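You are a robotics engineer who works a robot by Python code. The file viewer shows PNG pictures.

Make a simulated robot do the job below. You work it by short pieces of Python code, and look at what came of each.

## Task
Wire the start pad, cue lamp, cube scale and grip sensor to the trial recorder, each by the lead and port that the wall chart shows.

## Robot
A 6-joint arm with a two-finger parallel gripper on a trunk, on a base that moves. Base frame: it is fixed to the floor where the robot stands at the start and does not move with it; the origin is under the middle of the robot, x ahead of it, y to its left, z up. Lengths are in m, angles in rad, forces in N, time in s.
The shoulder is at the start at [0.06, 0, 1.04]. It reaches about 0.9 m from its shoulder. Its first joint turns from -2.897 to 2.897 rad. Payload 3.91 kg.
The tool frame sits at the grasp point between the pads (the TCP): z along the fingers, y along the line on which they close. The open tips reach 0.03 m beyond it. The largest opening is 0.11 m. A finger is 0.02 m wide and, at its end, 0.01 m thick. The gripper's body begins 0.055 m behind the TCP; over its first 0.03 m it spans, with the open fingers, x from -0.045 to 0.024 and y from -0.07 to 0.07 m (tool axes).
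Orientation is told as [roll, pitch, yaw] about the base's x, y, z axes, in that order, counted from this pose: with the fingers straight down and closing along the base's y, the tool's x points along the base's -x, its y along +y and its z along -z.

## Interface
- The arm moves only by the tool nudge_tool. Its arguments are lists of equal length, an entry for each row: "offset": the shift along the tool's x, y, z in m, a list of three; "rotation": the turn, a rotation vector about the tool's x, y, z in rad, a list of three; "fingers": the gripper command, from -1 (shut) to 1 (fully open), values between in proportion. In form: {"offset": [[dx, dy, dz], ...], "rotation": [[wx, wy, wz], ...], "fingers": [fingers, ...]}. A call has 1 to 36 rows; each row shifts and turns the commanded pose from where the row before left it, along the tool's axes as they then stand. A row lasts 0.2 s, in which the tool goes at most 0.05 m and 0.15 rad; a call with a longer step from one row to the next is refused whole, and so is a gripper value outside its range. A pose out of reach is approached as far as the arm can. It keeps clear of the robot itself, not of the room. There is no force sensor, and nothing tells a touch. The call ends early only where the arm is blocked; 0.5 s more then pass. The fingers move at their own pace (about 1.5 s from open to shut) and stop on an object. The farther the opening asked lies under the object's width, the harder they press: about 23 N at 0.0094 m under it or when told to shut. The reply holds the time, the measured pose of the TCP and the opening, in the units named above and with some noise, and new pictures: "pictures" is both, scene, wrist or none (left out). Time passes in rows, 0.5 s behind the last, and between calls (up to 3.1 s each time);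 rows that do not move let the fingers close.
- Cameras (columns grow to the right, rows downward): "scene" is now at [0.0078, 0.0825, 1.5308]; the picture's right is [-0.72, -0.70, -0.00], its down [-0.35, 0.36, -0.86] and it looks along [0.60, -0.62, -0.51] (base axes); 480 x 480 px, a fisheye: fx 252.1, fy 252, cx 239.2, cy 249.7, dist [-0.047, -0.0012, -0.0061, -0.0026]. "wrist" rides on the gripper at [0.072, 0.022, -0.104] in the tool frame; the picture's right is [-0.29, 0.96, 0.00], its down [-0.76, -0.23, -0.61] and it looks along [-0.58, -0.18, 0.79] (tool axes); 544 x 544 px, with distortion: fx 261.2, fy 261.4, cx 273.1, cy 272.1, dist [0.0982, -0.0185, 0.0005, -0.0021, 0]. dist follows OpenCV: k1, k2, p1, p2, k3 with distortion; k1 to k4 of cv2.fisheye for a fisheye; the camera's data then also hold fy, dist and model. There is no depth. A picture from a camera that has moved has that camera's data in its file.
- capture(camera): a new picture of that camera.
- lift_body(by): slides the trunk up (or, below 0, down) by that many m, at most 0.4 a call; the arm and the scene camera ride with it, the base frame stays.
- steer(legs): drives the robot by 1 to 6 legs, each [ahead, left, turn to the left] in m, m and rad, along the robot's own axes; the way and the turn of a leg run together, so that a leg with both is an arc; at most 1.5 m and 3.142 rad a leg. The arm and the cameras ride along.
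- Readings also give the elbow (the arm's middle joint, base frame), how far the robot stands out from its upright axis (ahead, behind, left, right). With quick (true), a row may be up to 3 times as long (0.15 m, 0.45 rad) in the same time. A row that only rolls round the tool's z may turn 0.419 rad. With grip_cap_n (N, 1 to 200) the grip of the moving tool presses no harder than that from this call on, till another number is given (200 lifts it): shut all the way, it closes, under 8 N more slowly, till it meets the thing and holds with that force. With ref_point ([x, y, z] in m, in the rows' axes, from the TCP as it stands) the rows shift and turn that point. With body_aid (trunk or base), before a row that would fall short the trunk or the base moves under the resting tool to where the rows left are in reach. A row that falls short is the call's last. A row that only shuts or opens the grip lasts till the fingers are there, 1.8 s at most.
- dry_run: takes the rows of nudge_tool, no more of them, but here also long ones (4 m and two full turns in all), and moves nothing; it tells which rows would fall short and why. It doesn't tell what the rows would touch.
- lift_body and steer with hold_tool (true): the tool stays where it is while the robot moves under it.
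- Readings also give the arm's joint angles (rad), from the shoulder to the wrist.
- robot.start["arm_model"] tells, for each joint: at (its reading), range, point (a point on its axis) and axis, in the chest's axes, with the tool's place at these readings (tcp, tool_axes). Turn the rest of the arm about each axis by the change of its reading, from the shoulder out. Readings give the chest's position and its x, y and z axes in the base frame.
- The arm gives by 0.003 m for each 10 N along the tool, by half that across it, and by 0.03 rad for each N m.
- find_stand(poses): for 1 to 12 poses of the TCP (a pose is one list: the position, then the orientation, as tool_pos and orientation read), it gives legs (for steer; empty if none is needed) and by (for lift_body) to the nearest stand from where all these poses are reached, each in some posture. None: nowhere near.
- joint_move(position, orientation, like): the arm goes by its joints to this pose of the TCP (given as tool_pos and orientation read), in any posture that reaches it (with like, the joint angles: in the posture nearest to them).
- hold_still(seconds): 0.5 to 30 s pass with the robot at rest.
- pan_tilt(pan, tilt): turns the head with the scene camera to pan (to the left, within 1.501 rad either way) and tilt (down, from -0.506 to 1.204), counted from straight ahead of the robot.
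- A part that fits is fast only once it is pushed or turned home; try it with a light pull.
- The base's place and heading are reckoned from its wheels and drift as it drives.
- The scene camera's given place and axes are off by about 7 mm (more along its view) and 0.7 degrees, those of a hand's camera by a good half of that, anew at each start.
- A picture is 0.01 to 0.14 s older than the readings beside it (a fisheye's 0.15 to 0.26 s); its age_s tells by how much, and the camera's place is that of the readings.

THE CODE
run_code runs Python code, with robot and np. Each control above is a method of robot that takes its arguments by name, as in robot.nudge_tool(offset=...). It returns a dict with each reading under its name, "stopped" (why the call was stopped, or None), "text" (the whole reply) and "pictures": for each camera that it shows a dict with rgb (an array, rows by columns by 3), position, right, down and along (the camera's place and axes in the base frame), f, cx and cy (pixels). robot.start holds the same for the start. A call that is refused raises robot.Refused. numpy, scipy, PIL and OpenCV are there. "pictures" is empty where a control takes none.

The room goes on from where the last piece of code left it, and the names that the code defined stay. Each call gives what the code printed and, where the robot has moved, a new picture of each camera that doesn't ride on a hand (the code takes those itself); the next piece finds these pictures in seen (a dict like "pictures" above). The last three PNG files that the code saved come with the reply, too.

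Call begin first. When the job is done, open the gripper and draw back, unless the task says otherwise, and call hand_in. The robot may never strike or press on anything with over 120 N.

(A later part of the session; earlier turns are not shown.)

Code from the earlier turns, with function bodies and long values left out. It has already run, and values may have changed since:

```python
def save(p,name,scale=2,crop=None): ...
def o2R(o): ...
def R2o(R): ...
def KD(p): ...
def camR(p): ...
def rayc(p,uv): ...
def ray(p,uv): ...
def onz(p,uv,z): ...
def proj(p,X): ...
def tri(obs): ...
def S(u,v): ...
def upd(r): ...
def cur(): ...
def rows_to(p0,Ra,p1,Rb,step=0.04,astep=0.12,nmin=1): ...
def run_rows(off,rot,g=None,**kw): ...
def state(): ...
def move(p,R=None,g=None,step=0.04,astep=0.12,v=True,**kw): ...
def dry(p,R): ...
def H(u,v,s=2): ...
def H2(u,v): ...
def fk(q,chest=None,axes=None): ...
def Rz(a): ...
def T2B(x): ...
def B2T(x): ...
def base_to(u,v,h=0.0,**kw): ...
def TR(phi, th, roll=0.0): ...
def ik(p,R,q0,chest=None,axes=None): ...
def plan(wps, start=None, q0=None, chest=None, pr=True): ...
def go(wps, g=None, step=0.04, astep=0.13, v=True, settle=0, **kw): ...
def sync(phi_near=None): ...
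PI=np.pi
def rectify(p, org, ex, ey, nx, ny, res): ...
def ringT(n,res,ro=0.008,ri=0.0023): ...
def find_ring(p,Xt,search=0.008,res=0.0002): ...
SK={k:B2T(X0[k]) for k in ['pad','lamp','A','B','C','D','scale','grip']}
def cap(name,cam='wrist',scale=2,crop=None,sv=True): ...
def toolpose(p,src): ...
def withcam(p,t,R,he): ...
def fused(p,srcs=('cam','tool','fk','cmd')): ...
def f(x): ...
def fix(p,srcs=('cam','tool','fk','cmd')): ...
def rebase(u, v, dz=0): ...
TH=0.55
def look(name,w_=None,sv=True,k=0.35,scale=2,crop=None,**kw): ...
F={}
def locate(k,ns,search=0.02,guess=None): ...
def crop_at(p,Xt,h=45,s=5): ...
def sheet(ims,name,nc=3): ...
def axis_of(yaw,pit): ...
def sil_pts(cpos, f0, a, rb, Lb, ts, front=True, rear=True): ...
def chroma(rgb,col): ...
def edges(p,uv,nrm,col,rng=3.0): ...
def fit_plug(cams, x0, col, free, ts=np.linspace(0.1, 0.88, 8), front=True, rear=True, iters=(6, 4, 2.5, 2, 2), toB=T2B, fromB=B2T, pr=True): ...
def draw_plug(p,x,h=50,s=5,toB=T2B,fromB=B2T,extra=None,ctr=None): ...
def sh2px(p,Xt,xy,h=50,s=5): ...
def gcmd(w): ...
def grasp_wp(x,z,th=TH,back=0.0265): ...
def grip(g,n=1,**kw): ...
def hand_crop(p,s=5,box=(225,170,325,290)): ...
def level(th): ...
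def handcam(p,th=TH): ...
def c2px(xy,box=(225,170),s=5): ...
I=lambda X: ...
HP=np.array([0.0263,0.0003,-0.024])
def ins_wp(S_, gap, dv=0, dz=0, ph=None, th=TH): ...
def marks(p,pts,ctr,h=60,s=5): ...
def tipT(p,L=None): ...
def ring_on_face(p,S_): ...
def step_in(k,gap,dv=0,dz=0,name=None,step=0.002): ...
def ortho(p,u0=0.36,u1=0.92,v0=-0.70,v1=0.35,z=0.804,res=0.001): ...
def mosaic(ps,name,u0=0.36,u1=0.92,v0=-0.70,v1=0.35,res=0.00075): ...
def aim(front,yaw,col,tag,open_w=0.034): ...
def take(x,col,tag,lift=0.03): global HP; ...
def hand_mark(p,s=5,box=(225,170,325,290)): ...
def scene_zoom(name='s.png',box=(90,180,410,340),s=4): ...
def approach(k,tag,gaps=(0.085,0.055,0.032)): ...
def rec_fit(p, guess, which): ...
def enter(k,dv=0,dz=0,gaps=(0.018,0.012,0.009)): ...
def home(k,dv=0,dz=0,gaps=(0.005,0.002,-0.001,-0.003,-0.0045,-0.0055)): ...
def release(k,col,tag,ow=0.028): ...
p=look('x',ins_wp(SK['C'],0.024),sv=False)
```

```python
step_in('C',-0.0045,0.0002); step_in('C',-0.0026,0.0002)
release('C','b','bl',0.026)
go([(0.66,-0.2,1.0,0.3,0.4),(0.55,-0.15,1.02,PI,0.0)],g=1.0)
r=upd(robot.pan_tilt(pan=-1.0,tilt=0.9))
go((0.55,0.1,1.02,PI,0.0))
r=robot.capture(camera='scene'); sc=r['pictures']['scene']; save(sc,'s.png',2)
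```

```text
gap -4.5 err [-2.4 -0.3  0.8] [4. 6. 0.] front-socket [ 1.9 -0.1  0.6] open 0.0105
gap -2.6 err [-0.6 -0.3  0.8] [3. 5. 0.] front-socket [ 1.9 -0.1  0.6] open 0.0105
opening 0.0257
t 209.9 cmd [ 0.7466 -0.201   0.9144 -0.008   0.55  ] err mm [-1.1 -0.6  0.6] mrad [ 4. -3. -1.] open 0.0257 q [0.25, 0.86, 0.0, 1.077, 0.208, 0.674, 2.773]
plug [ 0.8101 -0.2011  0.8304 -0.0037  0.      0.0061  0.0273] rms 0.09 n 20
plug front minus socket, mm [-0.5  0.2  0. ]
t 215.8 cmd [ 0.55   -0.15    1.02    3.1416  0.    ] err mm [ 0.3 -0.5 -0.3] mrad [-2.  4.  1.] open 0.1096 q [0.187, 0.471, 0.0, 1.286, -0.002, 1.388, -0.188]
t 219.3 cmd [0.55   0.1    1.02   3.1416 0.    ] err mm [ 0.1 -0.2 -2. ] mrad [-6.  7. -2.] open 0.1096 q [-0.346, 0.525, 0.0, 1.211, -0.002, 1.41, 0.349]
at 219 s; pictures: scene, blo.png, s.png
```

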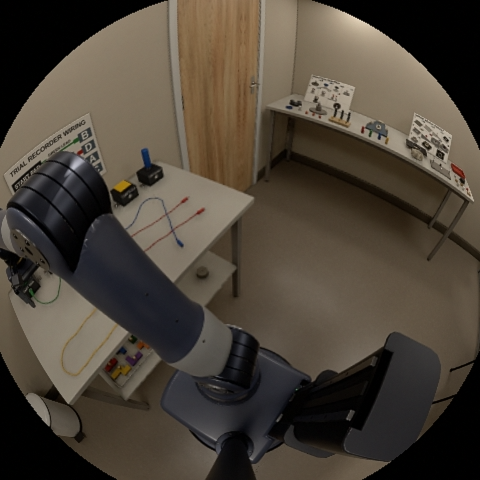

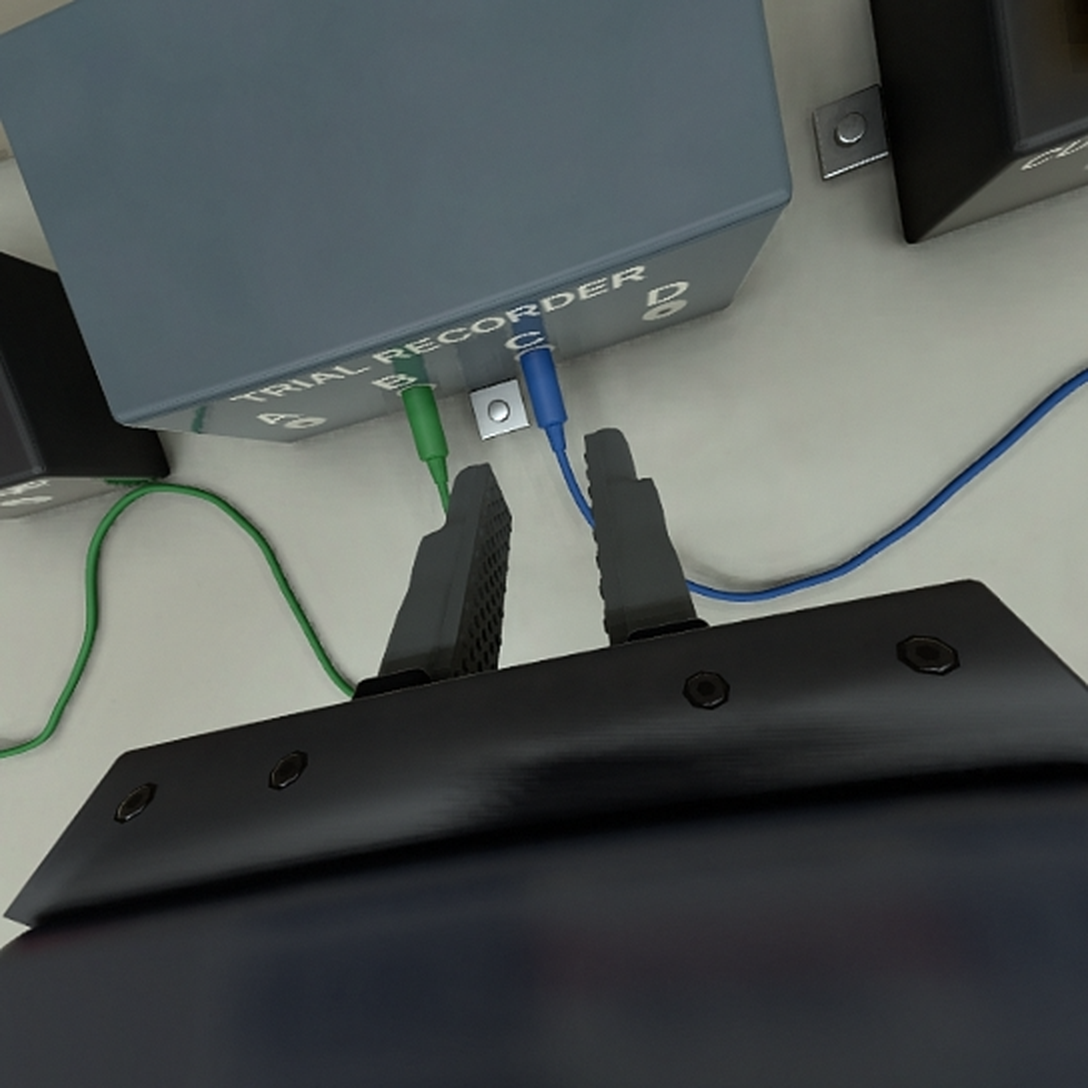

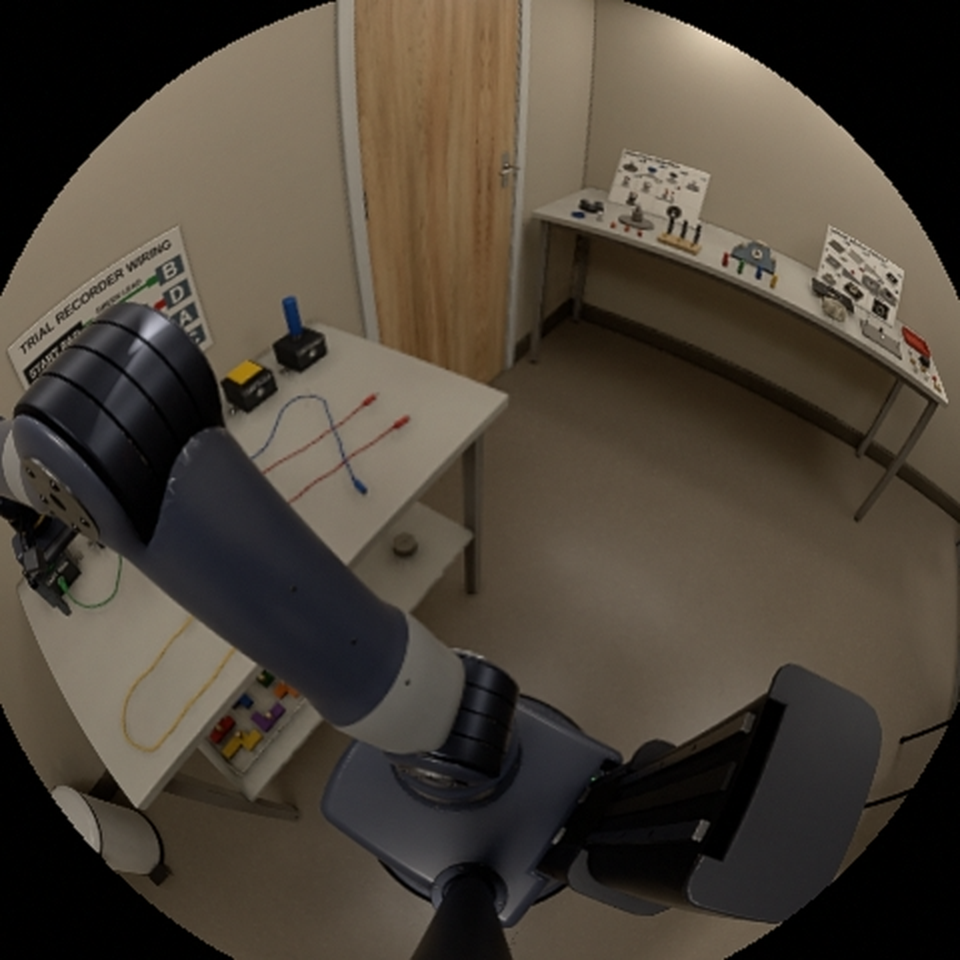

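```python
rebase(0.035,-0.68)
upd(robot.pan_tilt(pan=0.35,tilt=0.8))
ps=[look('v%d'%i,w_,sv=False) for i,w_ in enumerate([(0.62,-0.5,1.02,PI,0.0),(0.56,-0.36,1.04,PI,0.15)])]
mosaic(ps,'map.png',v0=-0.7,v1=0.0,res=0.0006)
SK['grip']=np.array([0.808,-0.545,0.8307]); SK['scale']=np.array([0.809,-0.388,0.8307])
for k in ('grip','scale'): locate(k,['v0','v1'])
```

```text
t 222.8 pos [0.4378, -0.6296, 1.0183] ori [-0.001, 0.005, -0.212] open 0.1096 q [-0.344, 0.527, 0.0, 1.21, 0.0, 1.41, 0.344] base [-0.1019, -0.6835, -0.208] chest z 0.9794
base in table frame [ 0.0383 -0.69    0.    ] -0.004500000000000004
sync [ 0.556  -0.5282  1.0183  3.1331  0.005 ]
t 226.3 cmd [ 0.62   -0.5     1.02    3.1416  0.    ] err mm [-0.5  0.3  0.3] mrad [ 0. -2.  0.] open 0.1096 q [-0.354, 0.721, 0.0, 0.901, 0.0, 1.518, 0.347]
t 228.6 cmd [ 0.56   -0.36    1.04    3.1416  0.15  ] err mm [-0.9 -0.2  1.4] mrad [-4. -1.  2.] open 0.1096 q [-0.597, 0.84, 0.0, 0.644, 0.082, 1.782, 0.6]
grip seen in 1
scale seen in 1
at 229 s; pictures: scene, map.png
```

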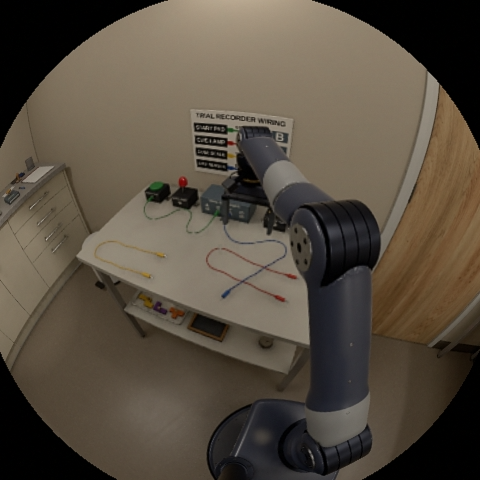

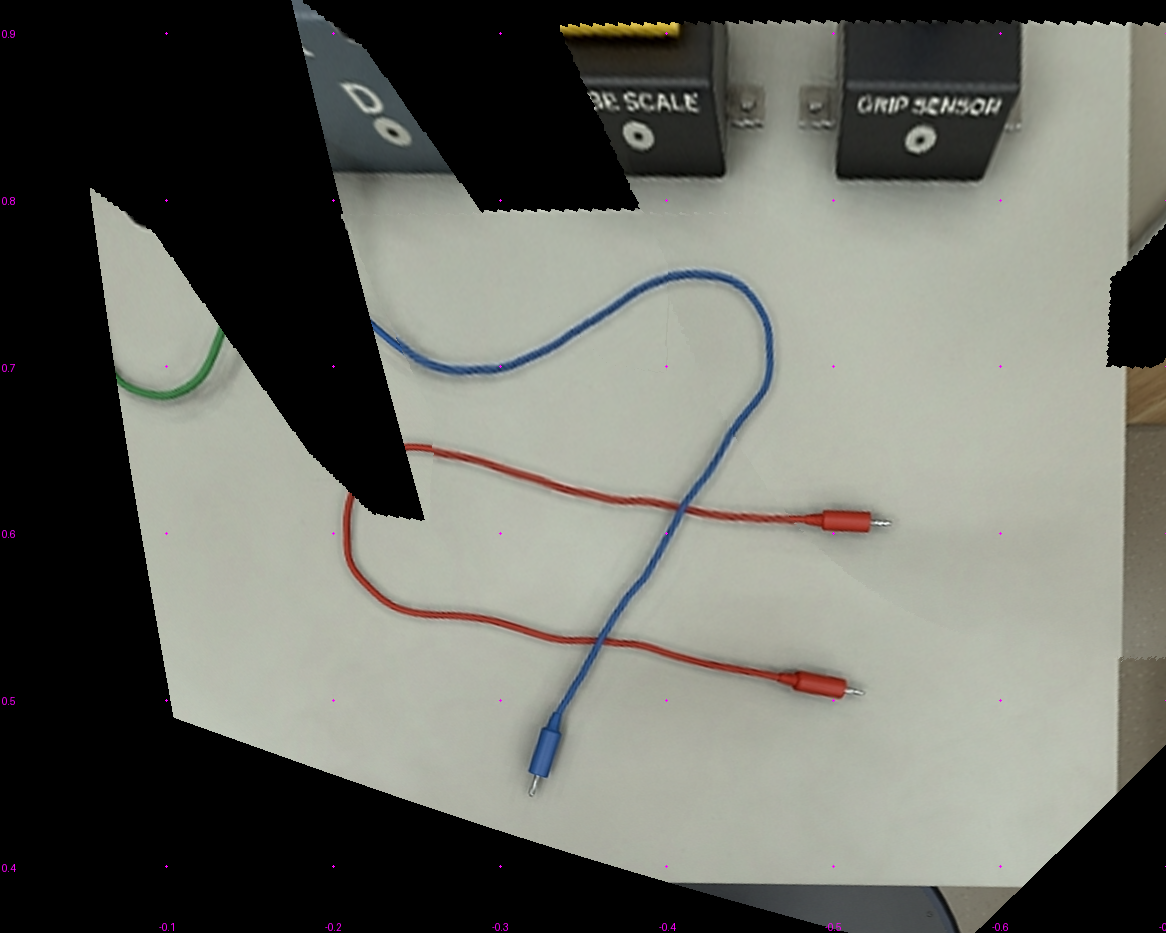

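```python
vs=[(0.68,-0.45,0.96,PI,-0.6),(0.72,-0.54,0.90,PI,-0.6),(0.69,-0.60,0.95,PI,-0.35),(0.70,-0.47,0.96,PI,-0.15)]
plan(vs)
for i,w_ in enumerate(vs): look('b%d'%i,w_,sv=(i in (0,2)))
ns=['b%d'%i for i in range(4)]+['v0']
for k in ['grip','scale','D']:
    X=locate(k,ns)
    if X is not None and k!='D': SK[k]=X
```

```text
[ 0.68   -0.45    0.96    3.1416 -0.6   ] q [-0.48  0.71  0.    1.22 -0.4   0.71  0.71] margin 0.49 err 0.0000 minq5 0.71
[ 0.72   -0.54    0.9     3.1416 -0.6   ] q [-0.29  0.8   0.    1.26 -0.32  0.52  0.52] margin 1.21 err 0.0000 minq5 0.52
[ 0.69   -0.6     0.95    3.1416 -0.35  ] q [-0.17  0.71  0.    1.17 -0.07  0.91  0.2 ] margin 1.09 err 0.0000 minq5 0.71
[ 0.7    -0.47    0.96    3.1416 -0.15  ] q [-0.37  0.93  0.    0.72 -0.05  1.35  0.37] margin 0.66 err 0.0000 minq5 1.05
t 230.4 cmd [ 0.68   -0.45    0.96    3.1416 -0.6   ] err mm [ 1.  -1.7 -0.6] mrad [ 1. -0. -1.] open 0.1096 q [-0.478, 0.717, 0.0, 1.206, -0.403, 0.71, 0.71]
t 231.7 cmd [ 0.72   -0.54    0.9     3.1416 -0.6   ] err mm [ 0.6 -1.8  1.2] mrad [2. 2. 1.] open 0.1096 q [-0.29, 0.801, 0.0, 1.253, -0.318, 0.527, 0.515]
t 233.0 cmd [ 0.69   -0.6     0.95    3.1416 -0.35  ] err mm [ 0.2 -1.4  0. ] mrad [ 1.  1. -1.] open 0.1096 q [-0.171, 0.714, 0.0, 1.168, -0.068, 0.916, 0.197]
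t 234.8 cmd [ 0.7    -0.47    0.96    3.1416 -0.15  ] err mm [-0.   0.9 -0.5] mrad [ 3. -1.  1.] open 0.1096 q [-0.372, 0.934, 0.0, 0.719, -0.051, 1.346, 0.372]
grip [ 0.8118 -0.5457  0.8305] n 5 [[0.0, 0.1], [-0.2, 0.2], [-0.2, 0.4], [0.0, -0.4], [0.2, -0.1]]
scale [ 0.8137 -0.3907  0.8305] n 5 [[-0.2, 0.3], [-0.4, 0.2], [-0.3, 0.8], [0.1, -0.7], [0.3, -0.2]]
D [ 0.8181 -0.2539  0.8284] n 3 [[-0.7, 0.2], [0.1, -0.2], [0.5, -0.0]]
at 235 s; pictures: scene, b0.png, b2.png
```

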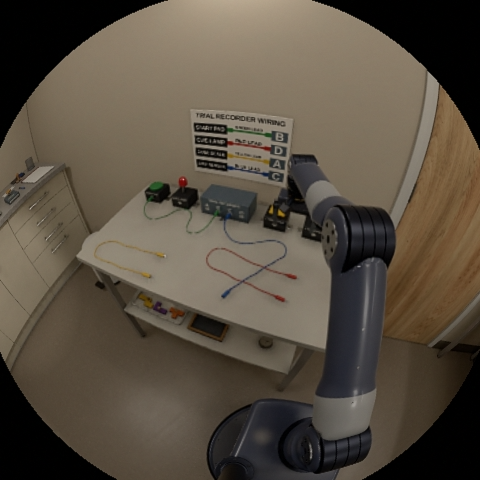

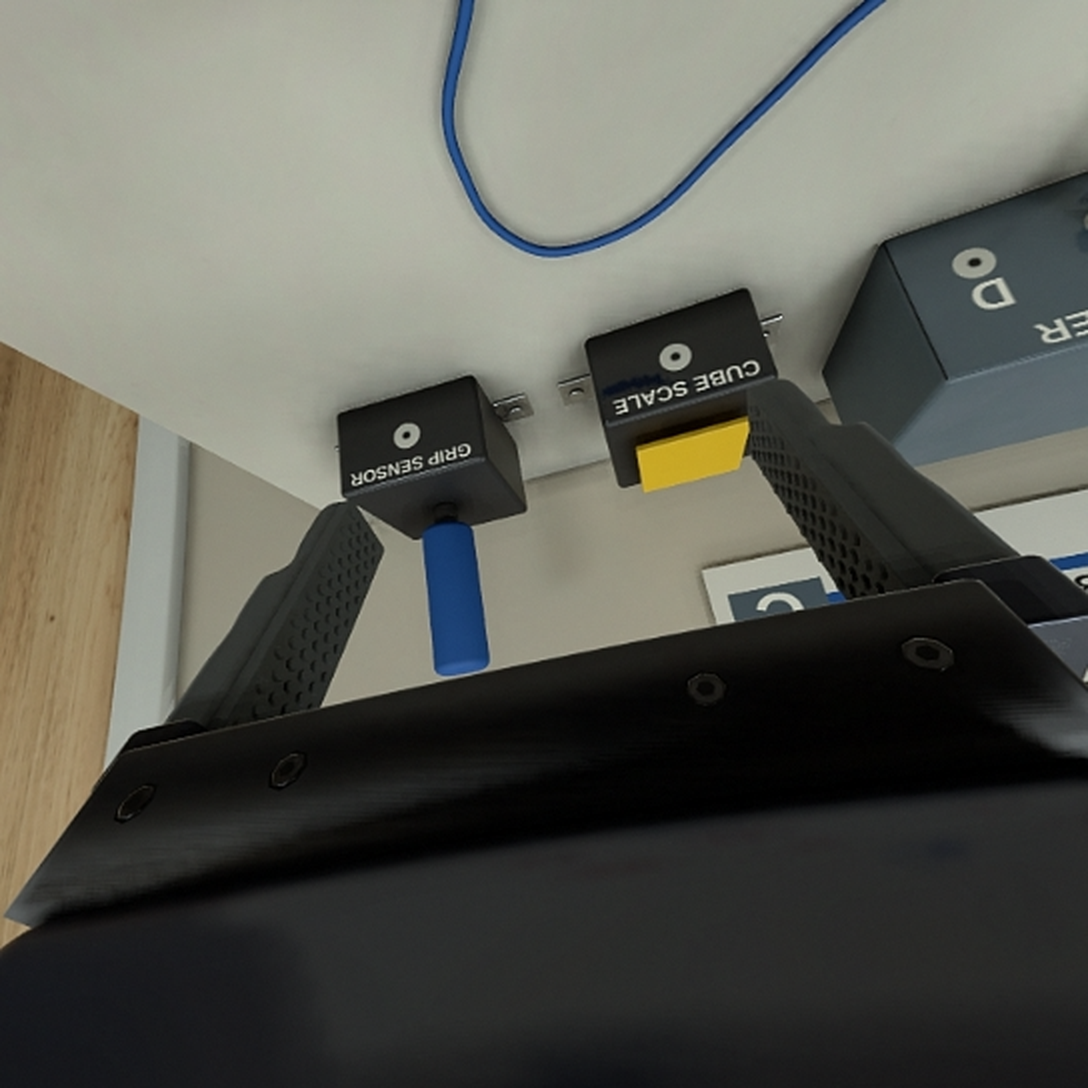

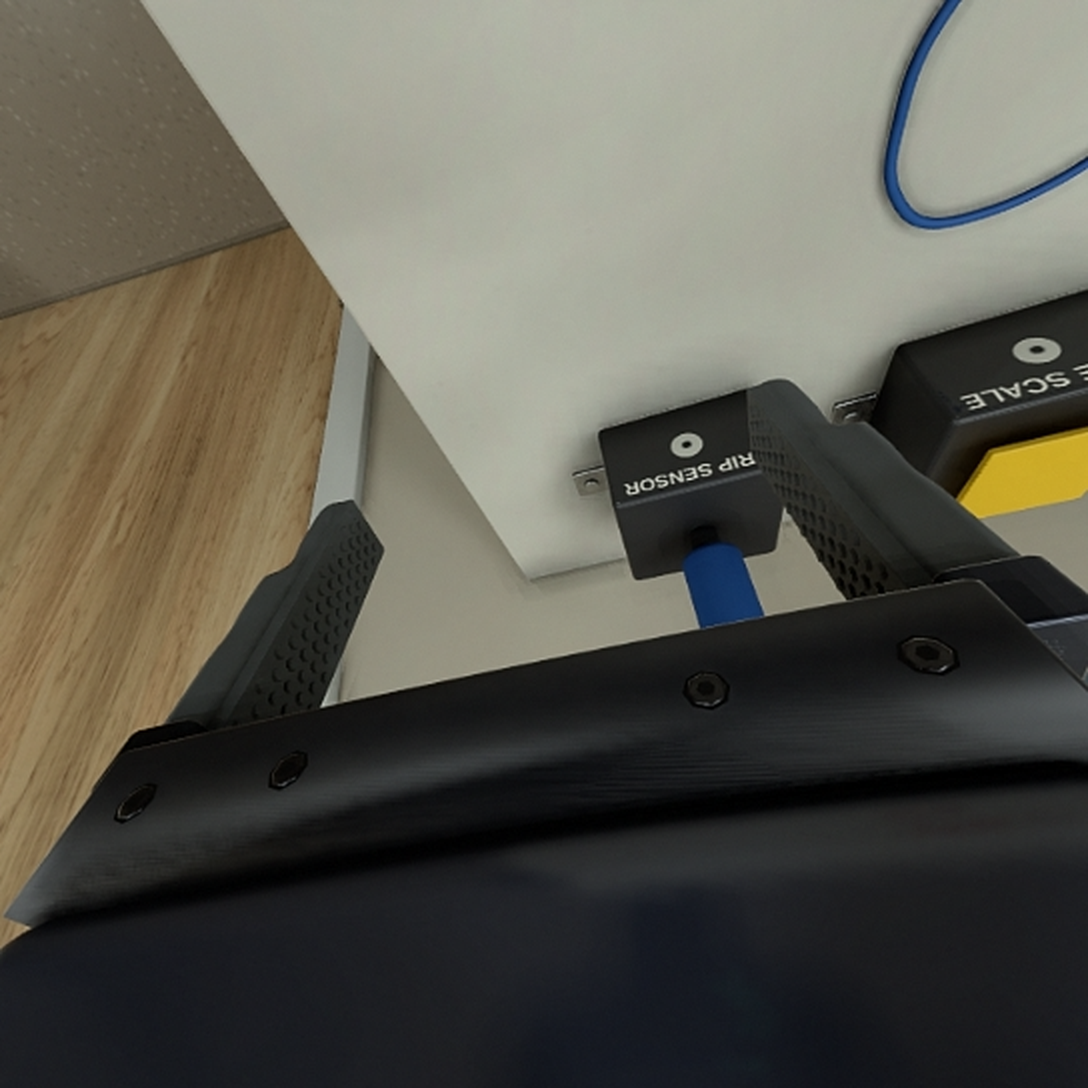

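```python
Xh=B2T(tri([(F['b0'],H(446,515)),(F['b2'],H(706,540))])[0]); print('handle foot',Xh)
d=B2T(ray(F['b0'],H(462,668))[0]); c=B2T(F['b0']['position']); print('handle top',c+d*(Xh[0]-c[0])/d[0])
def grasp_wp(x,z,th=TH,back=0.0272):
    a=axis_of(x[3],0); p=x[:3]-a*back; return (p[0],p[1],z,x[3],th)
print(plan([(0.50,-0.34,0.97,2.9,0.4),(0.483,-0.33,0.9,2.87,TH),(0.483,-0.33,0.83,2.87,TH),(0.49,-0.35,0.92,2.95,TH),(0.56,-0.58,0.93,1.5*PI,TH),(0.64,-0.59,0.92,1.8*PI,TH),(0.70,-0.545,0.86,2*PI,TH),(0.79,-0.545,0.855,2*PI,TH)]))
go((0.50,-0.34,0.97,2.9,0.4))
xb=aim((0.457,-0.323),2.87,'b','br')
```

```text
handle foot [ 0.8552 -0.5452  0.8649]
handle top [ 0.8552 -0.5457  0.9616]
[ 0.5  -0.34  0.97  2.9   0.4 ] q [-0.61  0.84  0.    0.9   0.3   1.67  0.83] margin 0.34 err 0.0000 minq5 1.45
[ 0.483 -0.33   0.9    2.87   0.55 ] q [-0.6   0.95  0.    0.96  0.41  1.6   0.8 ] margin 0.37 err 0.0000 minq5 1.60
[ 0.483 -0.33   0.83   2.87   0.55 ] q [-0.6   1.05  0.    1.    0.41  1.48  0.75] margin 0.47 err 0.0000 minq5 1.48
[ 0.49 -0.35  0.92  2.95  0.55] q [-0.58  0.93  0.    0.94  0.37  1.68  0.73] margin 0.32 err 0.0000 minq5 1.58
[ 0.56   -0.58    0.93    4.7124  0.55  ] q [-0.44  0.71  0.    1.3  -0.5   1.41 -0.98] margin 0.16 err 0.0000 minq5 1.41
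[ 0.64   -0.59    0.92    5.6549  0.55  ] q [-0.35  0.66  0.    1.42 -0.62  0.83 -1.8 ] margin 0.70 err 0.0000 minq5 0.83
[ 0.7    -0.545   0.86    6.2832  0.55  ] q [-0.29  0.83  0.    1.33 -0.32  0.47 -2.61] margin 0.39 err 0.0000 minq5 0.47
[ 0.79   -0.545   0.855   6.2832  0.55  ] q [-0.25  1.04  0.    0.92 -0.21  0.65 -2.77] margin 0.23 err 0.0000 minq5 0.55
True
t 236.5 cmd [ 0.5  -0.34  0.97  2.9   0.4 ] err mm [-0.3 -1.8 -1.1] mrad [-3. -2. -1.] open 0.1096 q [-0.609, 0.843, 0.0, 0.894, 0.293, 1.676, 0.836]
t 237.7 cmd [ 0.4832 -0.3303  0.9     2.87    0.55  ] err mm [ 1.3 -0.7 -0.8] mrad [-1. -3. -1.] open 0.0542 q [-0.6, 0.949, 0.0, 0.962, 0.407, 1.602, 0.801]
plug [ 0.4567 -0.3228  0.807   2.8296  0.      0.0061  0.0273] rms 0.19 n 24
t 238.8 cmd [ 0.4826 -0.3312  0.85    2.8296  0.55  ] err mm [ 0.4 -1.4 -1. ] mrad [ 3.  1. -1.] open 0.0342 q [-0.593, 1.007, 0.0, 1.018, 0.428, 1.489, 0.78]
plug [ 0.4569 -0.3233  0.807   2.8329  0.      0.0061  0.0273] rms 0.25 n 24
at 239 s; pictures: scene, brb.png, sheet.png
```

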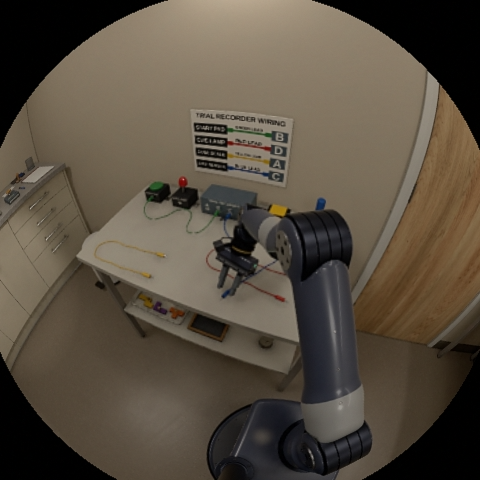

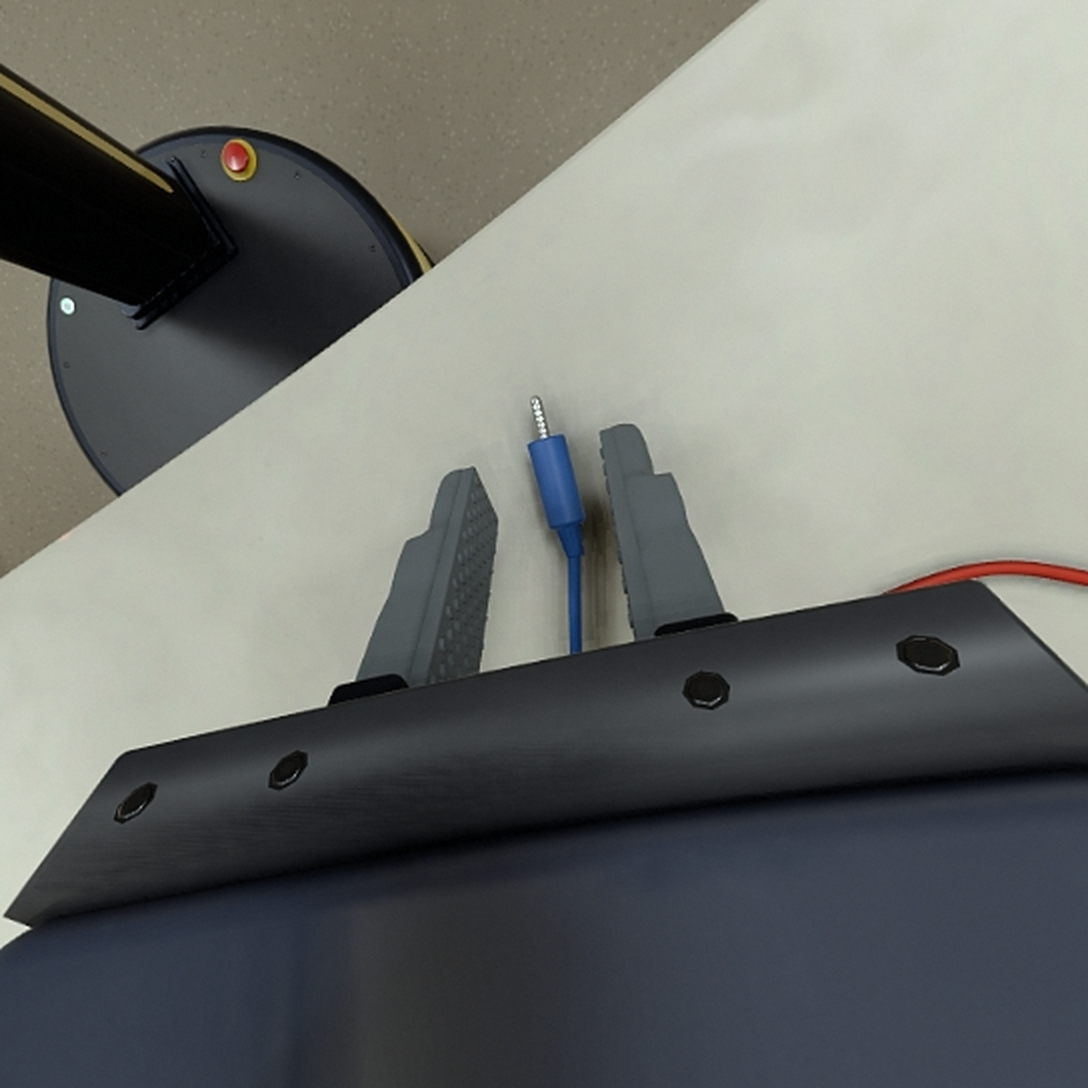

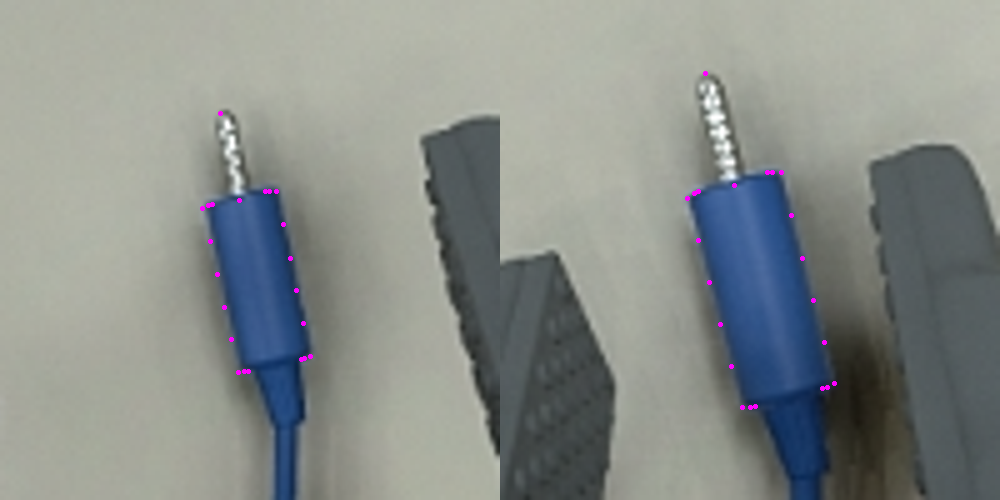

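```python
xb=take(xb,'b','br'); HP[1]=0.0001
```

```text
t 240.8 cmd [ 0.4828 -0.3318  0.8309  2.8345  0.55  ] err mm [-0.3 -0.3  0. ] mrad [-6. -3.  6.] open 0.0343 q [-0.597, 1.04, 0.0, 1.016, 0.419, 1.464, 0.77]
opening 0.0109
plug [ 0.0269 -0.0001 -0.0238 -0.001   0.      0.0061  0.0273] rms 0.35 n 24
z [0.8306 0.8308 0.8309] HP [ 0.0269  0.0003 -0.0238]
t 243.3 cmd [ 0.4828 -0.3318  0.8609  2.8345  0.55  ] err mm [-0.8  0.5 -0.1] mrad [-6.  2.  1.] open 0.0109 q [-0.597, 0.993, 0.0, 1.004, 0.417, 1.518, 0.794]
at 243 s; pictures: scene, sheet.png
```

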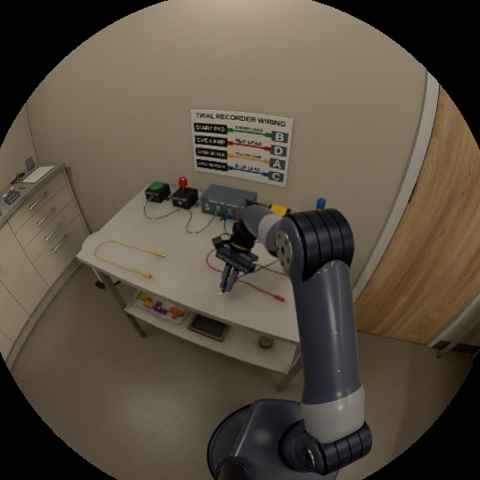

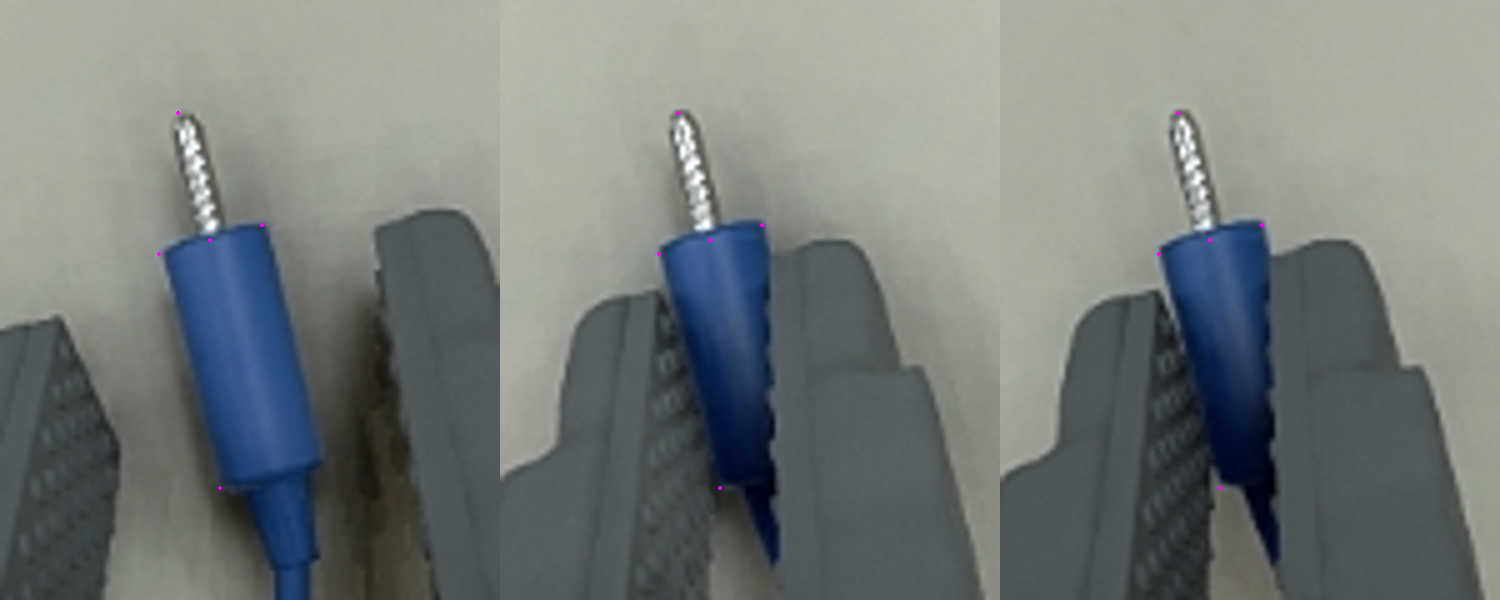

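```python
HP[0]=0.0273; PH=2*PI-0.011
SK['grip'][2]=0.8306
go([(0.49,-0.35,0.93,2.95,TH),(0.58,-0.59,0.95,1.5*PI,TH),(0.68,-0.585,0.93,1.85*PI,TH),(0.715,-0.55,0.89,PH,TH)],step=0.025,astep=0.1)
approach('grip','br',gaps=(0.07,0.05,0.032))
hand_mark(F['brn2'],7,(235,180,305,285)).save('hm.png')
```

```text
t 251.5 cmd [ 0.715  -0.55    0.89    6.2722  0.55  ] err mm [-0.3 -0.1  0.7] mrad [-8.  0.  4.] open 0.0109 q [-0.276, 0.815, 0.0, 1.248, -0.281, 0.565, -2.667]
t 252.6 cmd [ 0.7145 -0.5448  0.8544  6.2722  0.55  ] err mm [1.  0.2 1. ] mrad [-8.  0.  2.] open 0.0109 q [-0.286, 0.873, 0.0, 1.265, -0.33, 0.496, -2.604]
ring [ 0.8111 -0.5453  0.8306] 0.97 tip [ 0.7566 -0.5446  0.8313]
t 253.5 cmd [ 0.7338 -0.5446  0.8544  6.2722  0.55  ] err mm [-0.6  0.1  0. ] mrad [ 2. -4.  1.] open 0.0109 q [-0.274, 0.913, 0.0, 1.192, -0.288, 0.517, -2.651]
ring [ 0.8113 -0.5452  0.8306] 0.97 tip [ 0.7754 -0.5444  0.8304]
t 254.4 cmd [ 0.752  -0.5447  0.8544  6.2722  0.55  ] err mm [-0.9 -0.3  1.2] mrad [ 2. -4.  1.] open 0.0109 q [-0.264, 0.951, 0.0, 1.11, -0.26, 0.555, -2.69]
ring [ 0.8107 -0.5455  0.8306] 0.96 tip [ 0.7934 -0.5451  0.8315]
tri [ 0.8103 -0.5456  0.8322]
socket grip [ 0.811  -0.5454  0.8306]
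at 254 s; pictures: scene, brn1.png, sheet.png, hm.png
```

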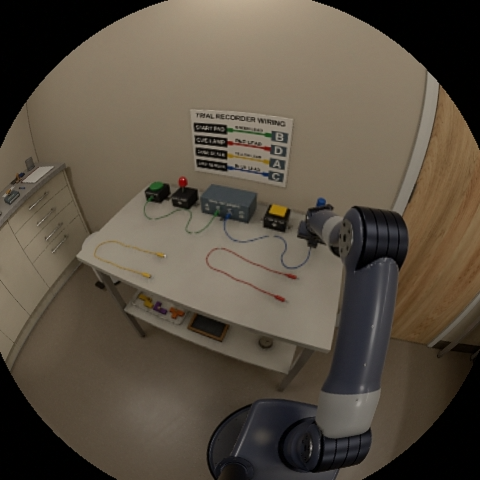

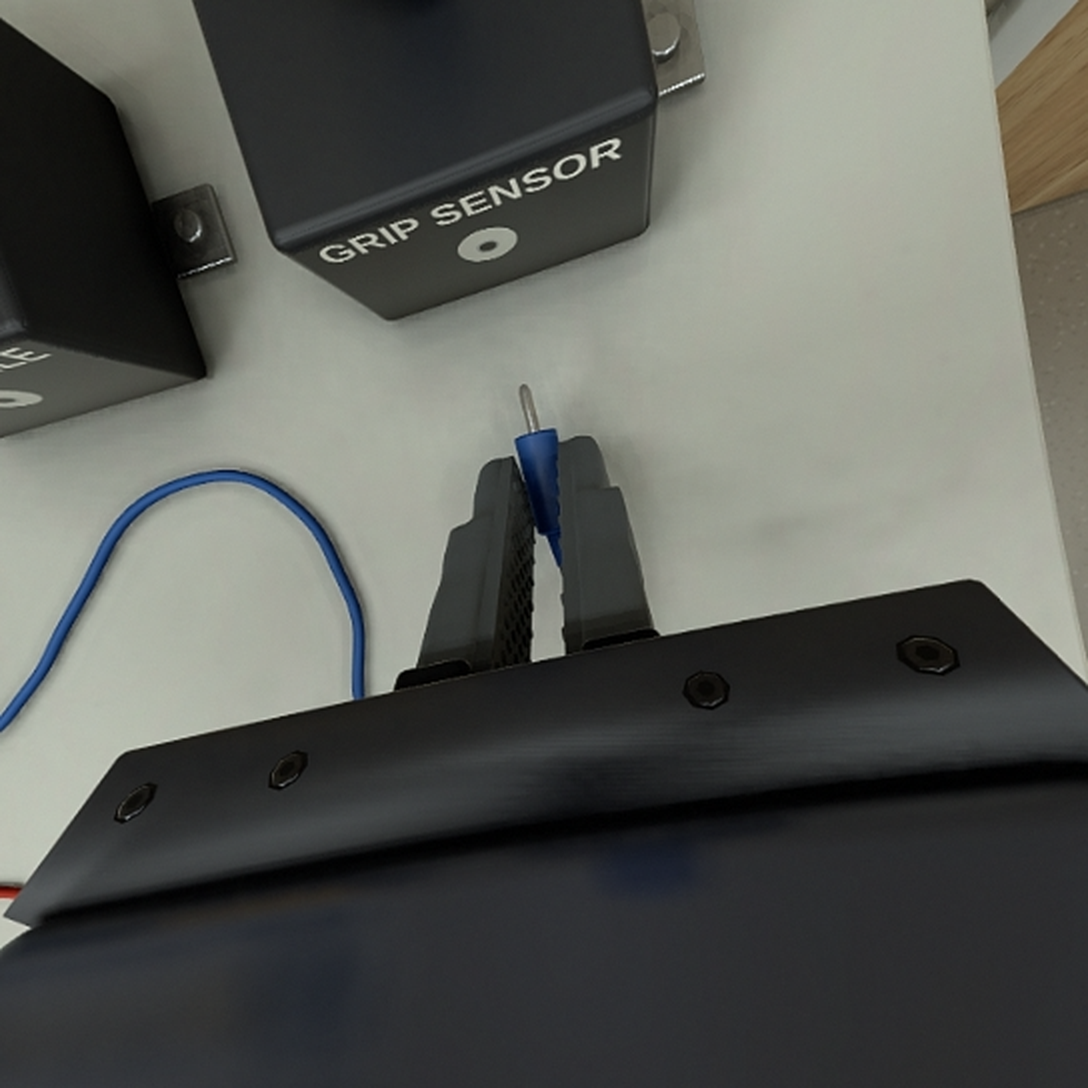

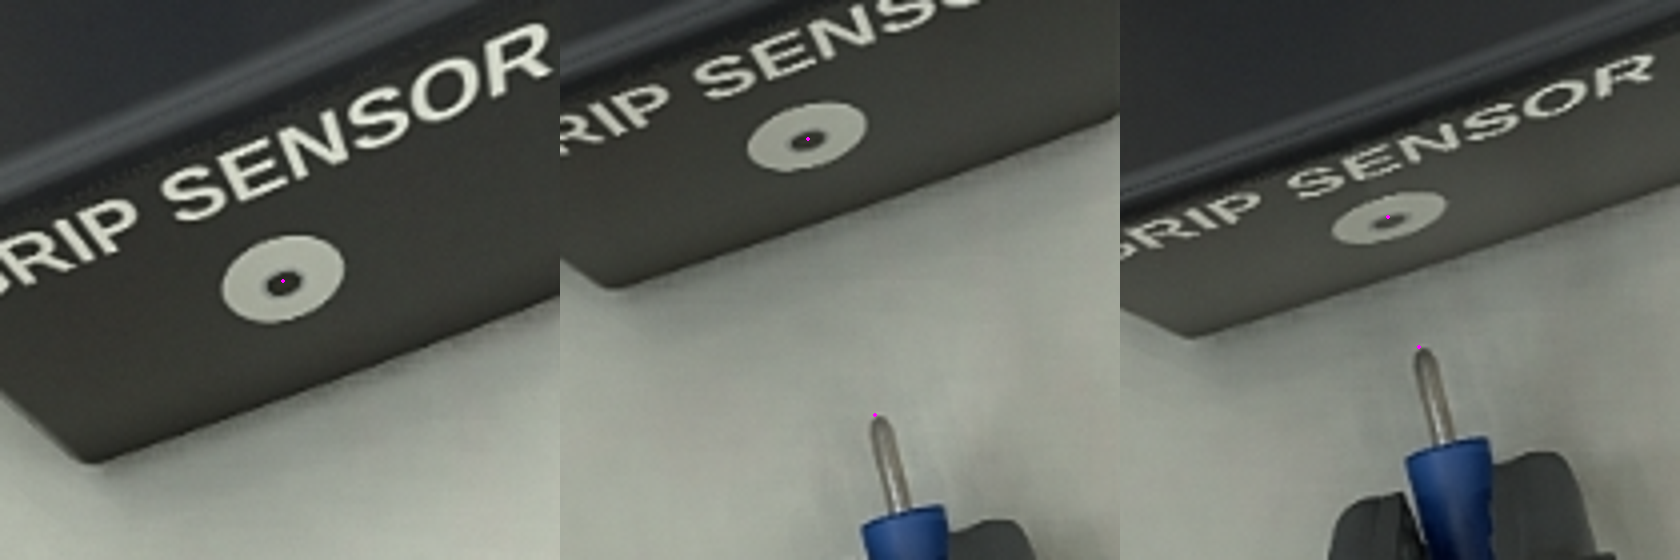

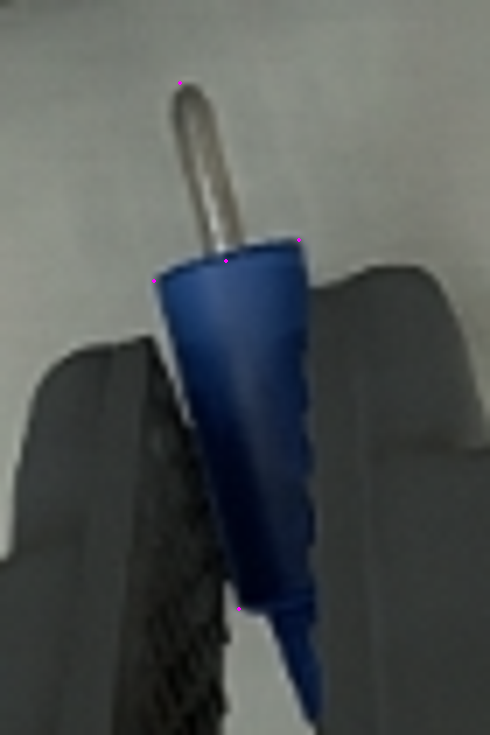

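```python
p=look('x',ins_wp(SK['grip'],0.024,0.0003),sv=False); print(ring_on_face(p,SK['grip']),tipT(p))
enter('grip',0.0003,-0.0002)
```

```text
t 255.3 cmd [ 0.7597 -0.5446  0.8544  6.2722  0.55  ] err mm [-0.3 -0.8 -0.4] mrad [1. 6. 4.] open 0.0109 q [-0.262, 0.974, 0.0, 1.065, -0.246, 0.588, -2.709]
(array([ 0.811 , -0.5453,  0.8306]), 0.9486376047134399) [ 0.8013 -0.5448  0.8304]
gap 18.0 err [0.2 0.2 0.2] [ 2. -2. -6.] front-socket [-17.8   0.5   0. ] open 0.0109
gap 12.0 err [0.2 0.1 0.4] [ 2. -1. -5.] front-socket [-11.8   0.5   0.2] open 0.0109
gap 9.0 err [-1.5  0.4  1. ] [ 2.  0. -5.] front-socket [-10.5   0.7   0.8] open 0.0109
at 258 s; pictures: scene, sheet.png
```

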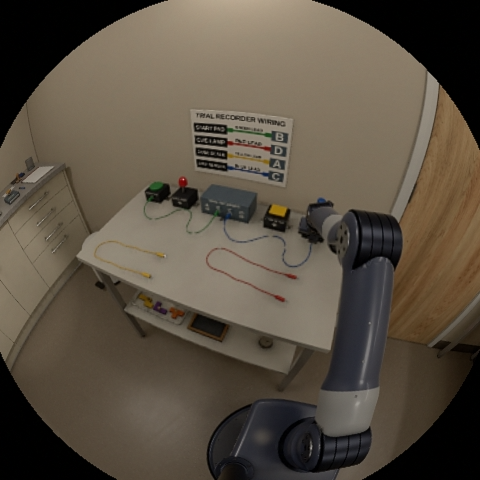

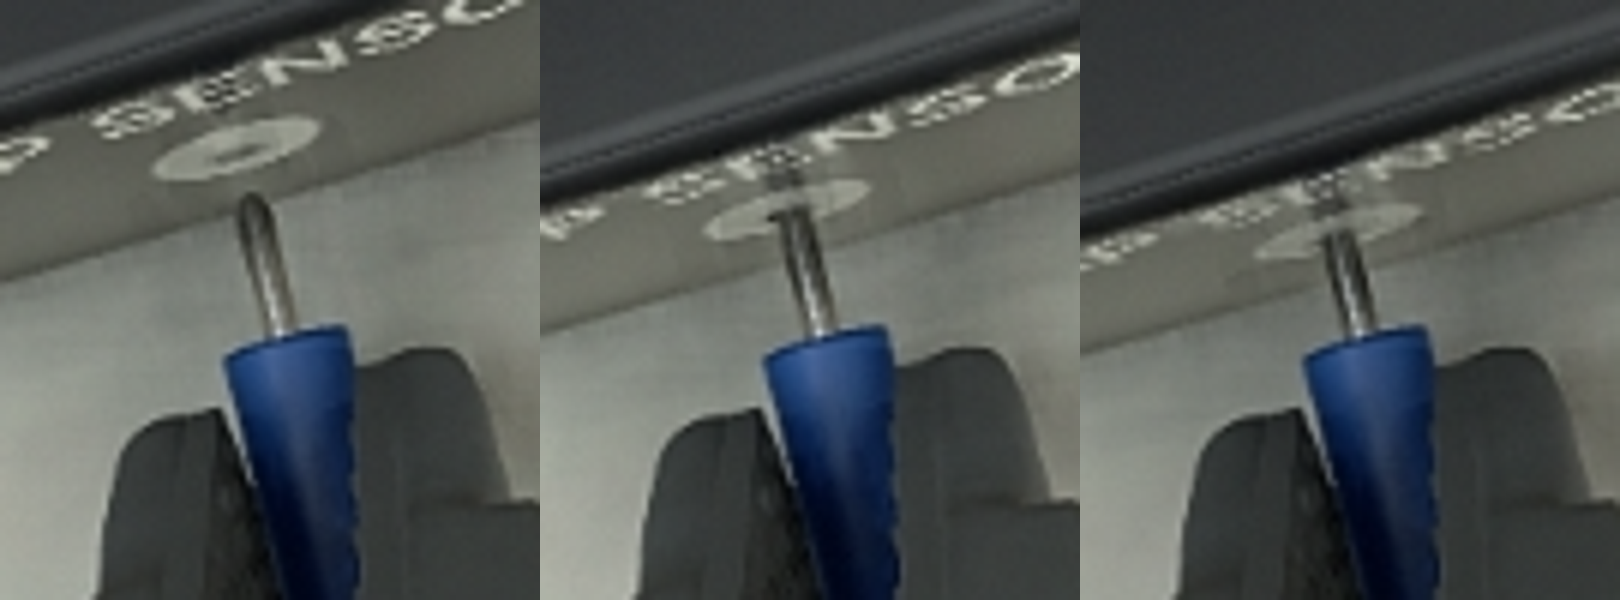

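```python
def home(k,dv=0,dz=0,gaps=(0.007,0.005,0.002,-0.001,-0.003,-0.0045,-0.0055)):
    ims=[];fr=[]
    for gap in gaps:
        p,e=step_in(k,gap,dv,dz); ims.append(hand_crop(p,6,(220,170,310,260))); fr.append((tipT(p,0)-SK[k])[0])
        if e[0]<-6.0: print('lagging'); break
    else:
        g0=-np.mean(fr[-2:])
        if g0>0.001: print('not home yet',g0)
        else:
            for gap in (g0+0.0012,g0-0.0035,g0-0.0004):
                p,e=step_in(k,gap,dv,dz); ims.append(hand_crop(p,6,(220,170,310,260)))
    sheet(ims[-6:],'sheet.png')
home('grip',0.0005,-0.0002)
```

```text
gap 7.0 err [-1.  -0.2  0.4] [ 3.  0. -4.] front-socket [-8.   0.3  0.2] open 0.0109
gap 5.0 err [-1.4 -0.1  0.8] [ 3.  2. -5.] front-socket [-6.4  0.4  0.6] open 0.0109
gap 2.0 err [-3.  -0.   0.7] [ 2.  5. -6.] front-socket [-5.1  0.4  0.4] open 0.0109
gap -1.0 err [-4.8 -0.1  1. ] [ 0. 10. -7.] front-socket [-4.   0.2  0.5] open 0.0109
gap -3.0 err [-2.4  0.3  0.3] [ 1.  7. -5.] front-socket [ 0.4  0.7 -0.1] open 0.0109
gap -4.5 err [-3.6  0.4  0.4] [ 1.  8. -5.] front-socket [ 0.7  0.8 -0. ] open 0.0109
gap -5.5 err [-4.6 -0.3  0.5] [ 0. 11. -6.] front-socket [ 0.6  0.  -0. ] open 0.0109
gap 0.5 err [0.8 0.  0.8] [ 2. -1. -7.] front-socket [0.3 0.4 0.7] open 0.0109
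gap -4.2 err [-3.5  0.2  0.5] [-1.  6. -8.] front-socket [0.5 0.4 0.1] open 0.0109
gap -1.1 err [-0.3 -0.5  0.5] [-0.  1. -8.] front-socket [ 0.8 -0.2  0.3] open 0.0109
at 268 s; pictures: scene, sheet.png
```

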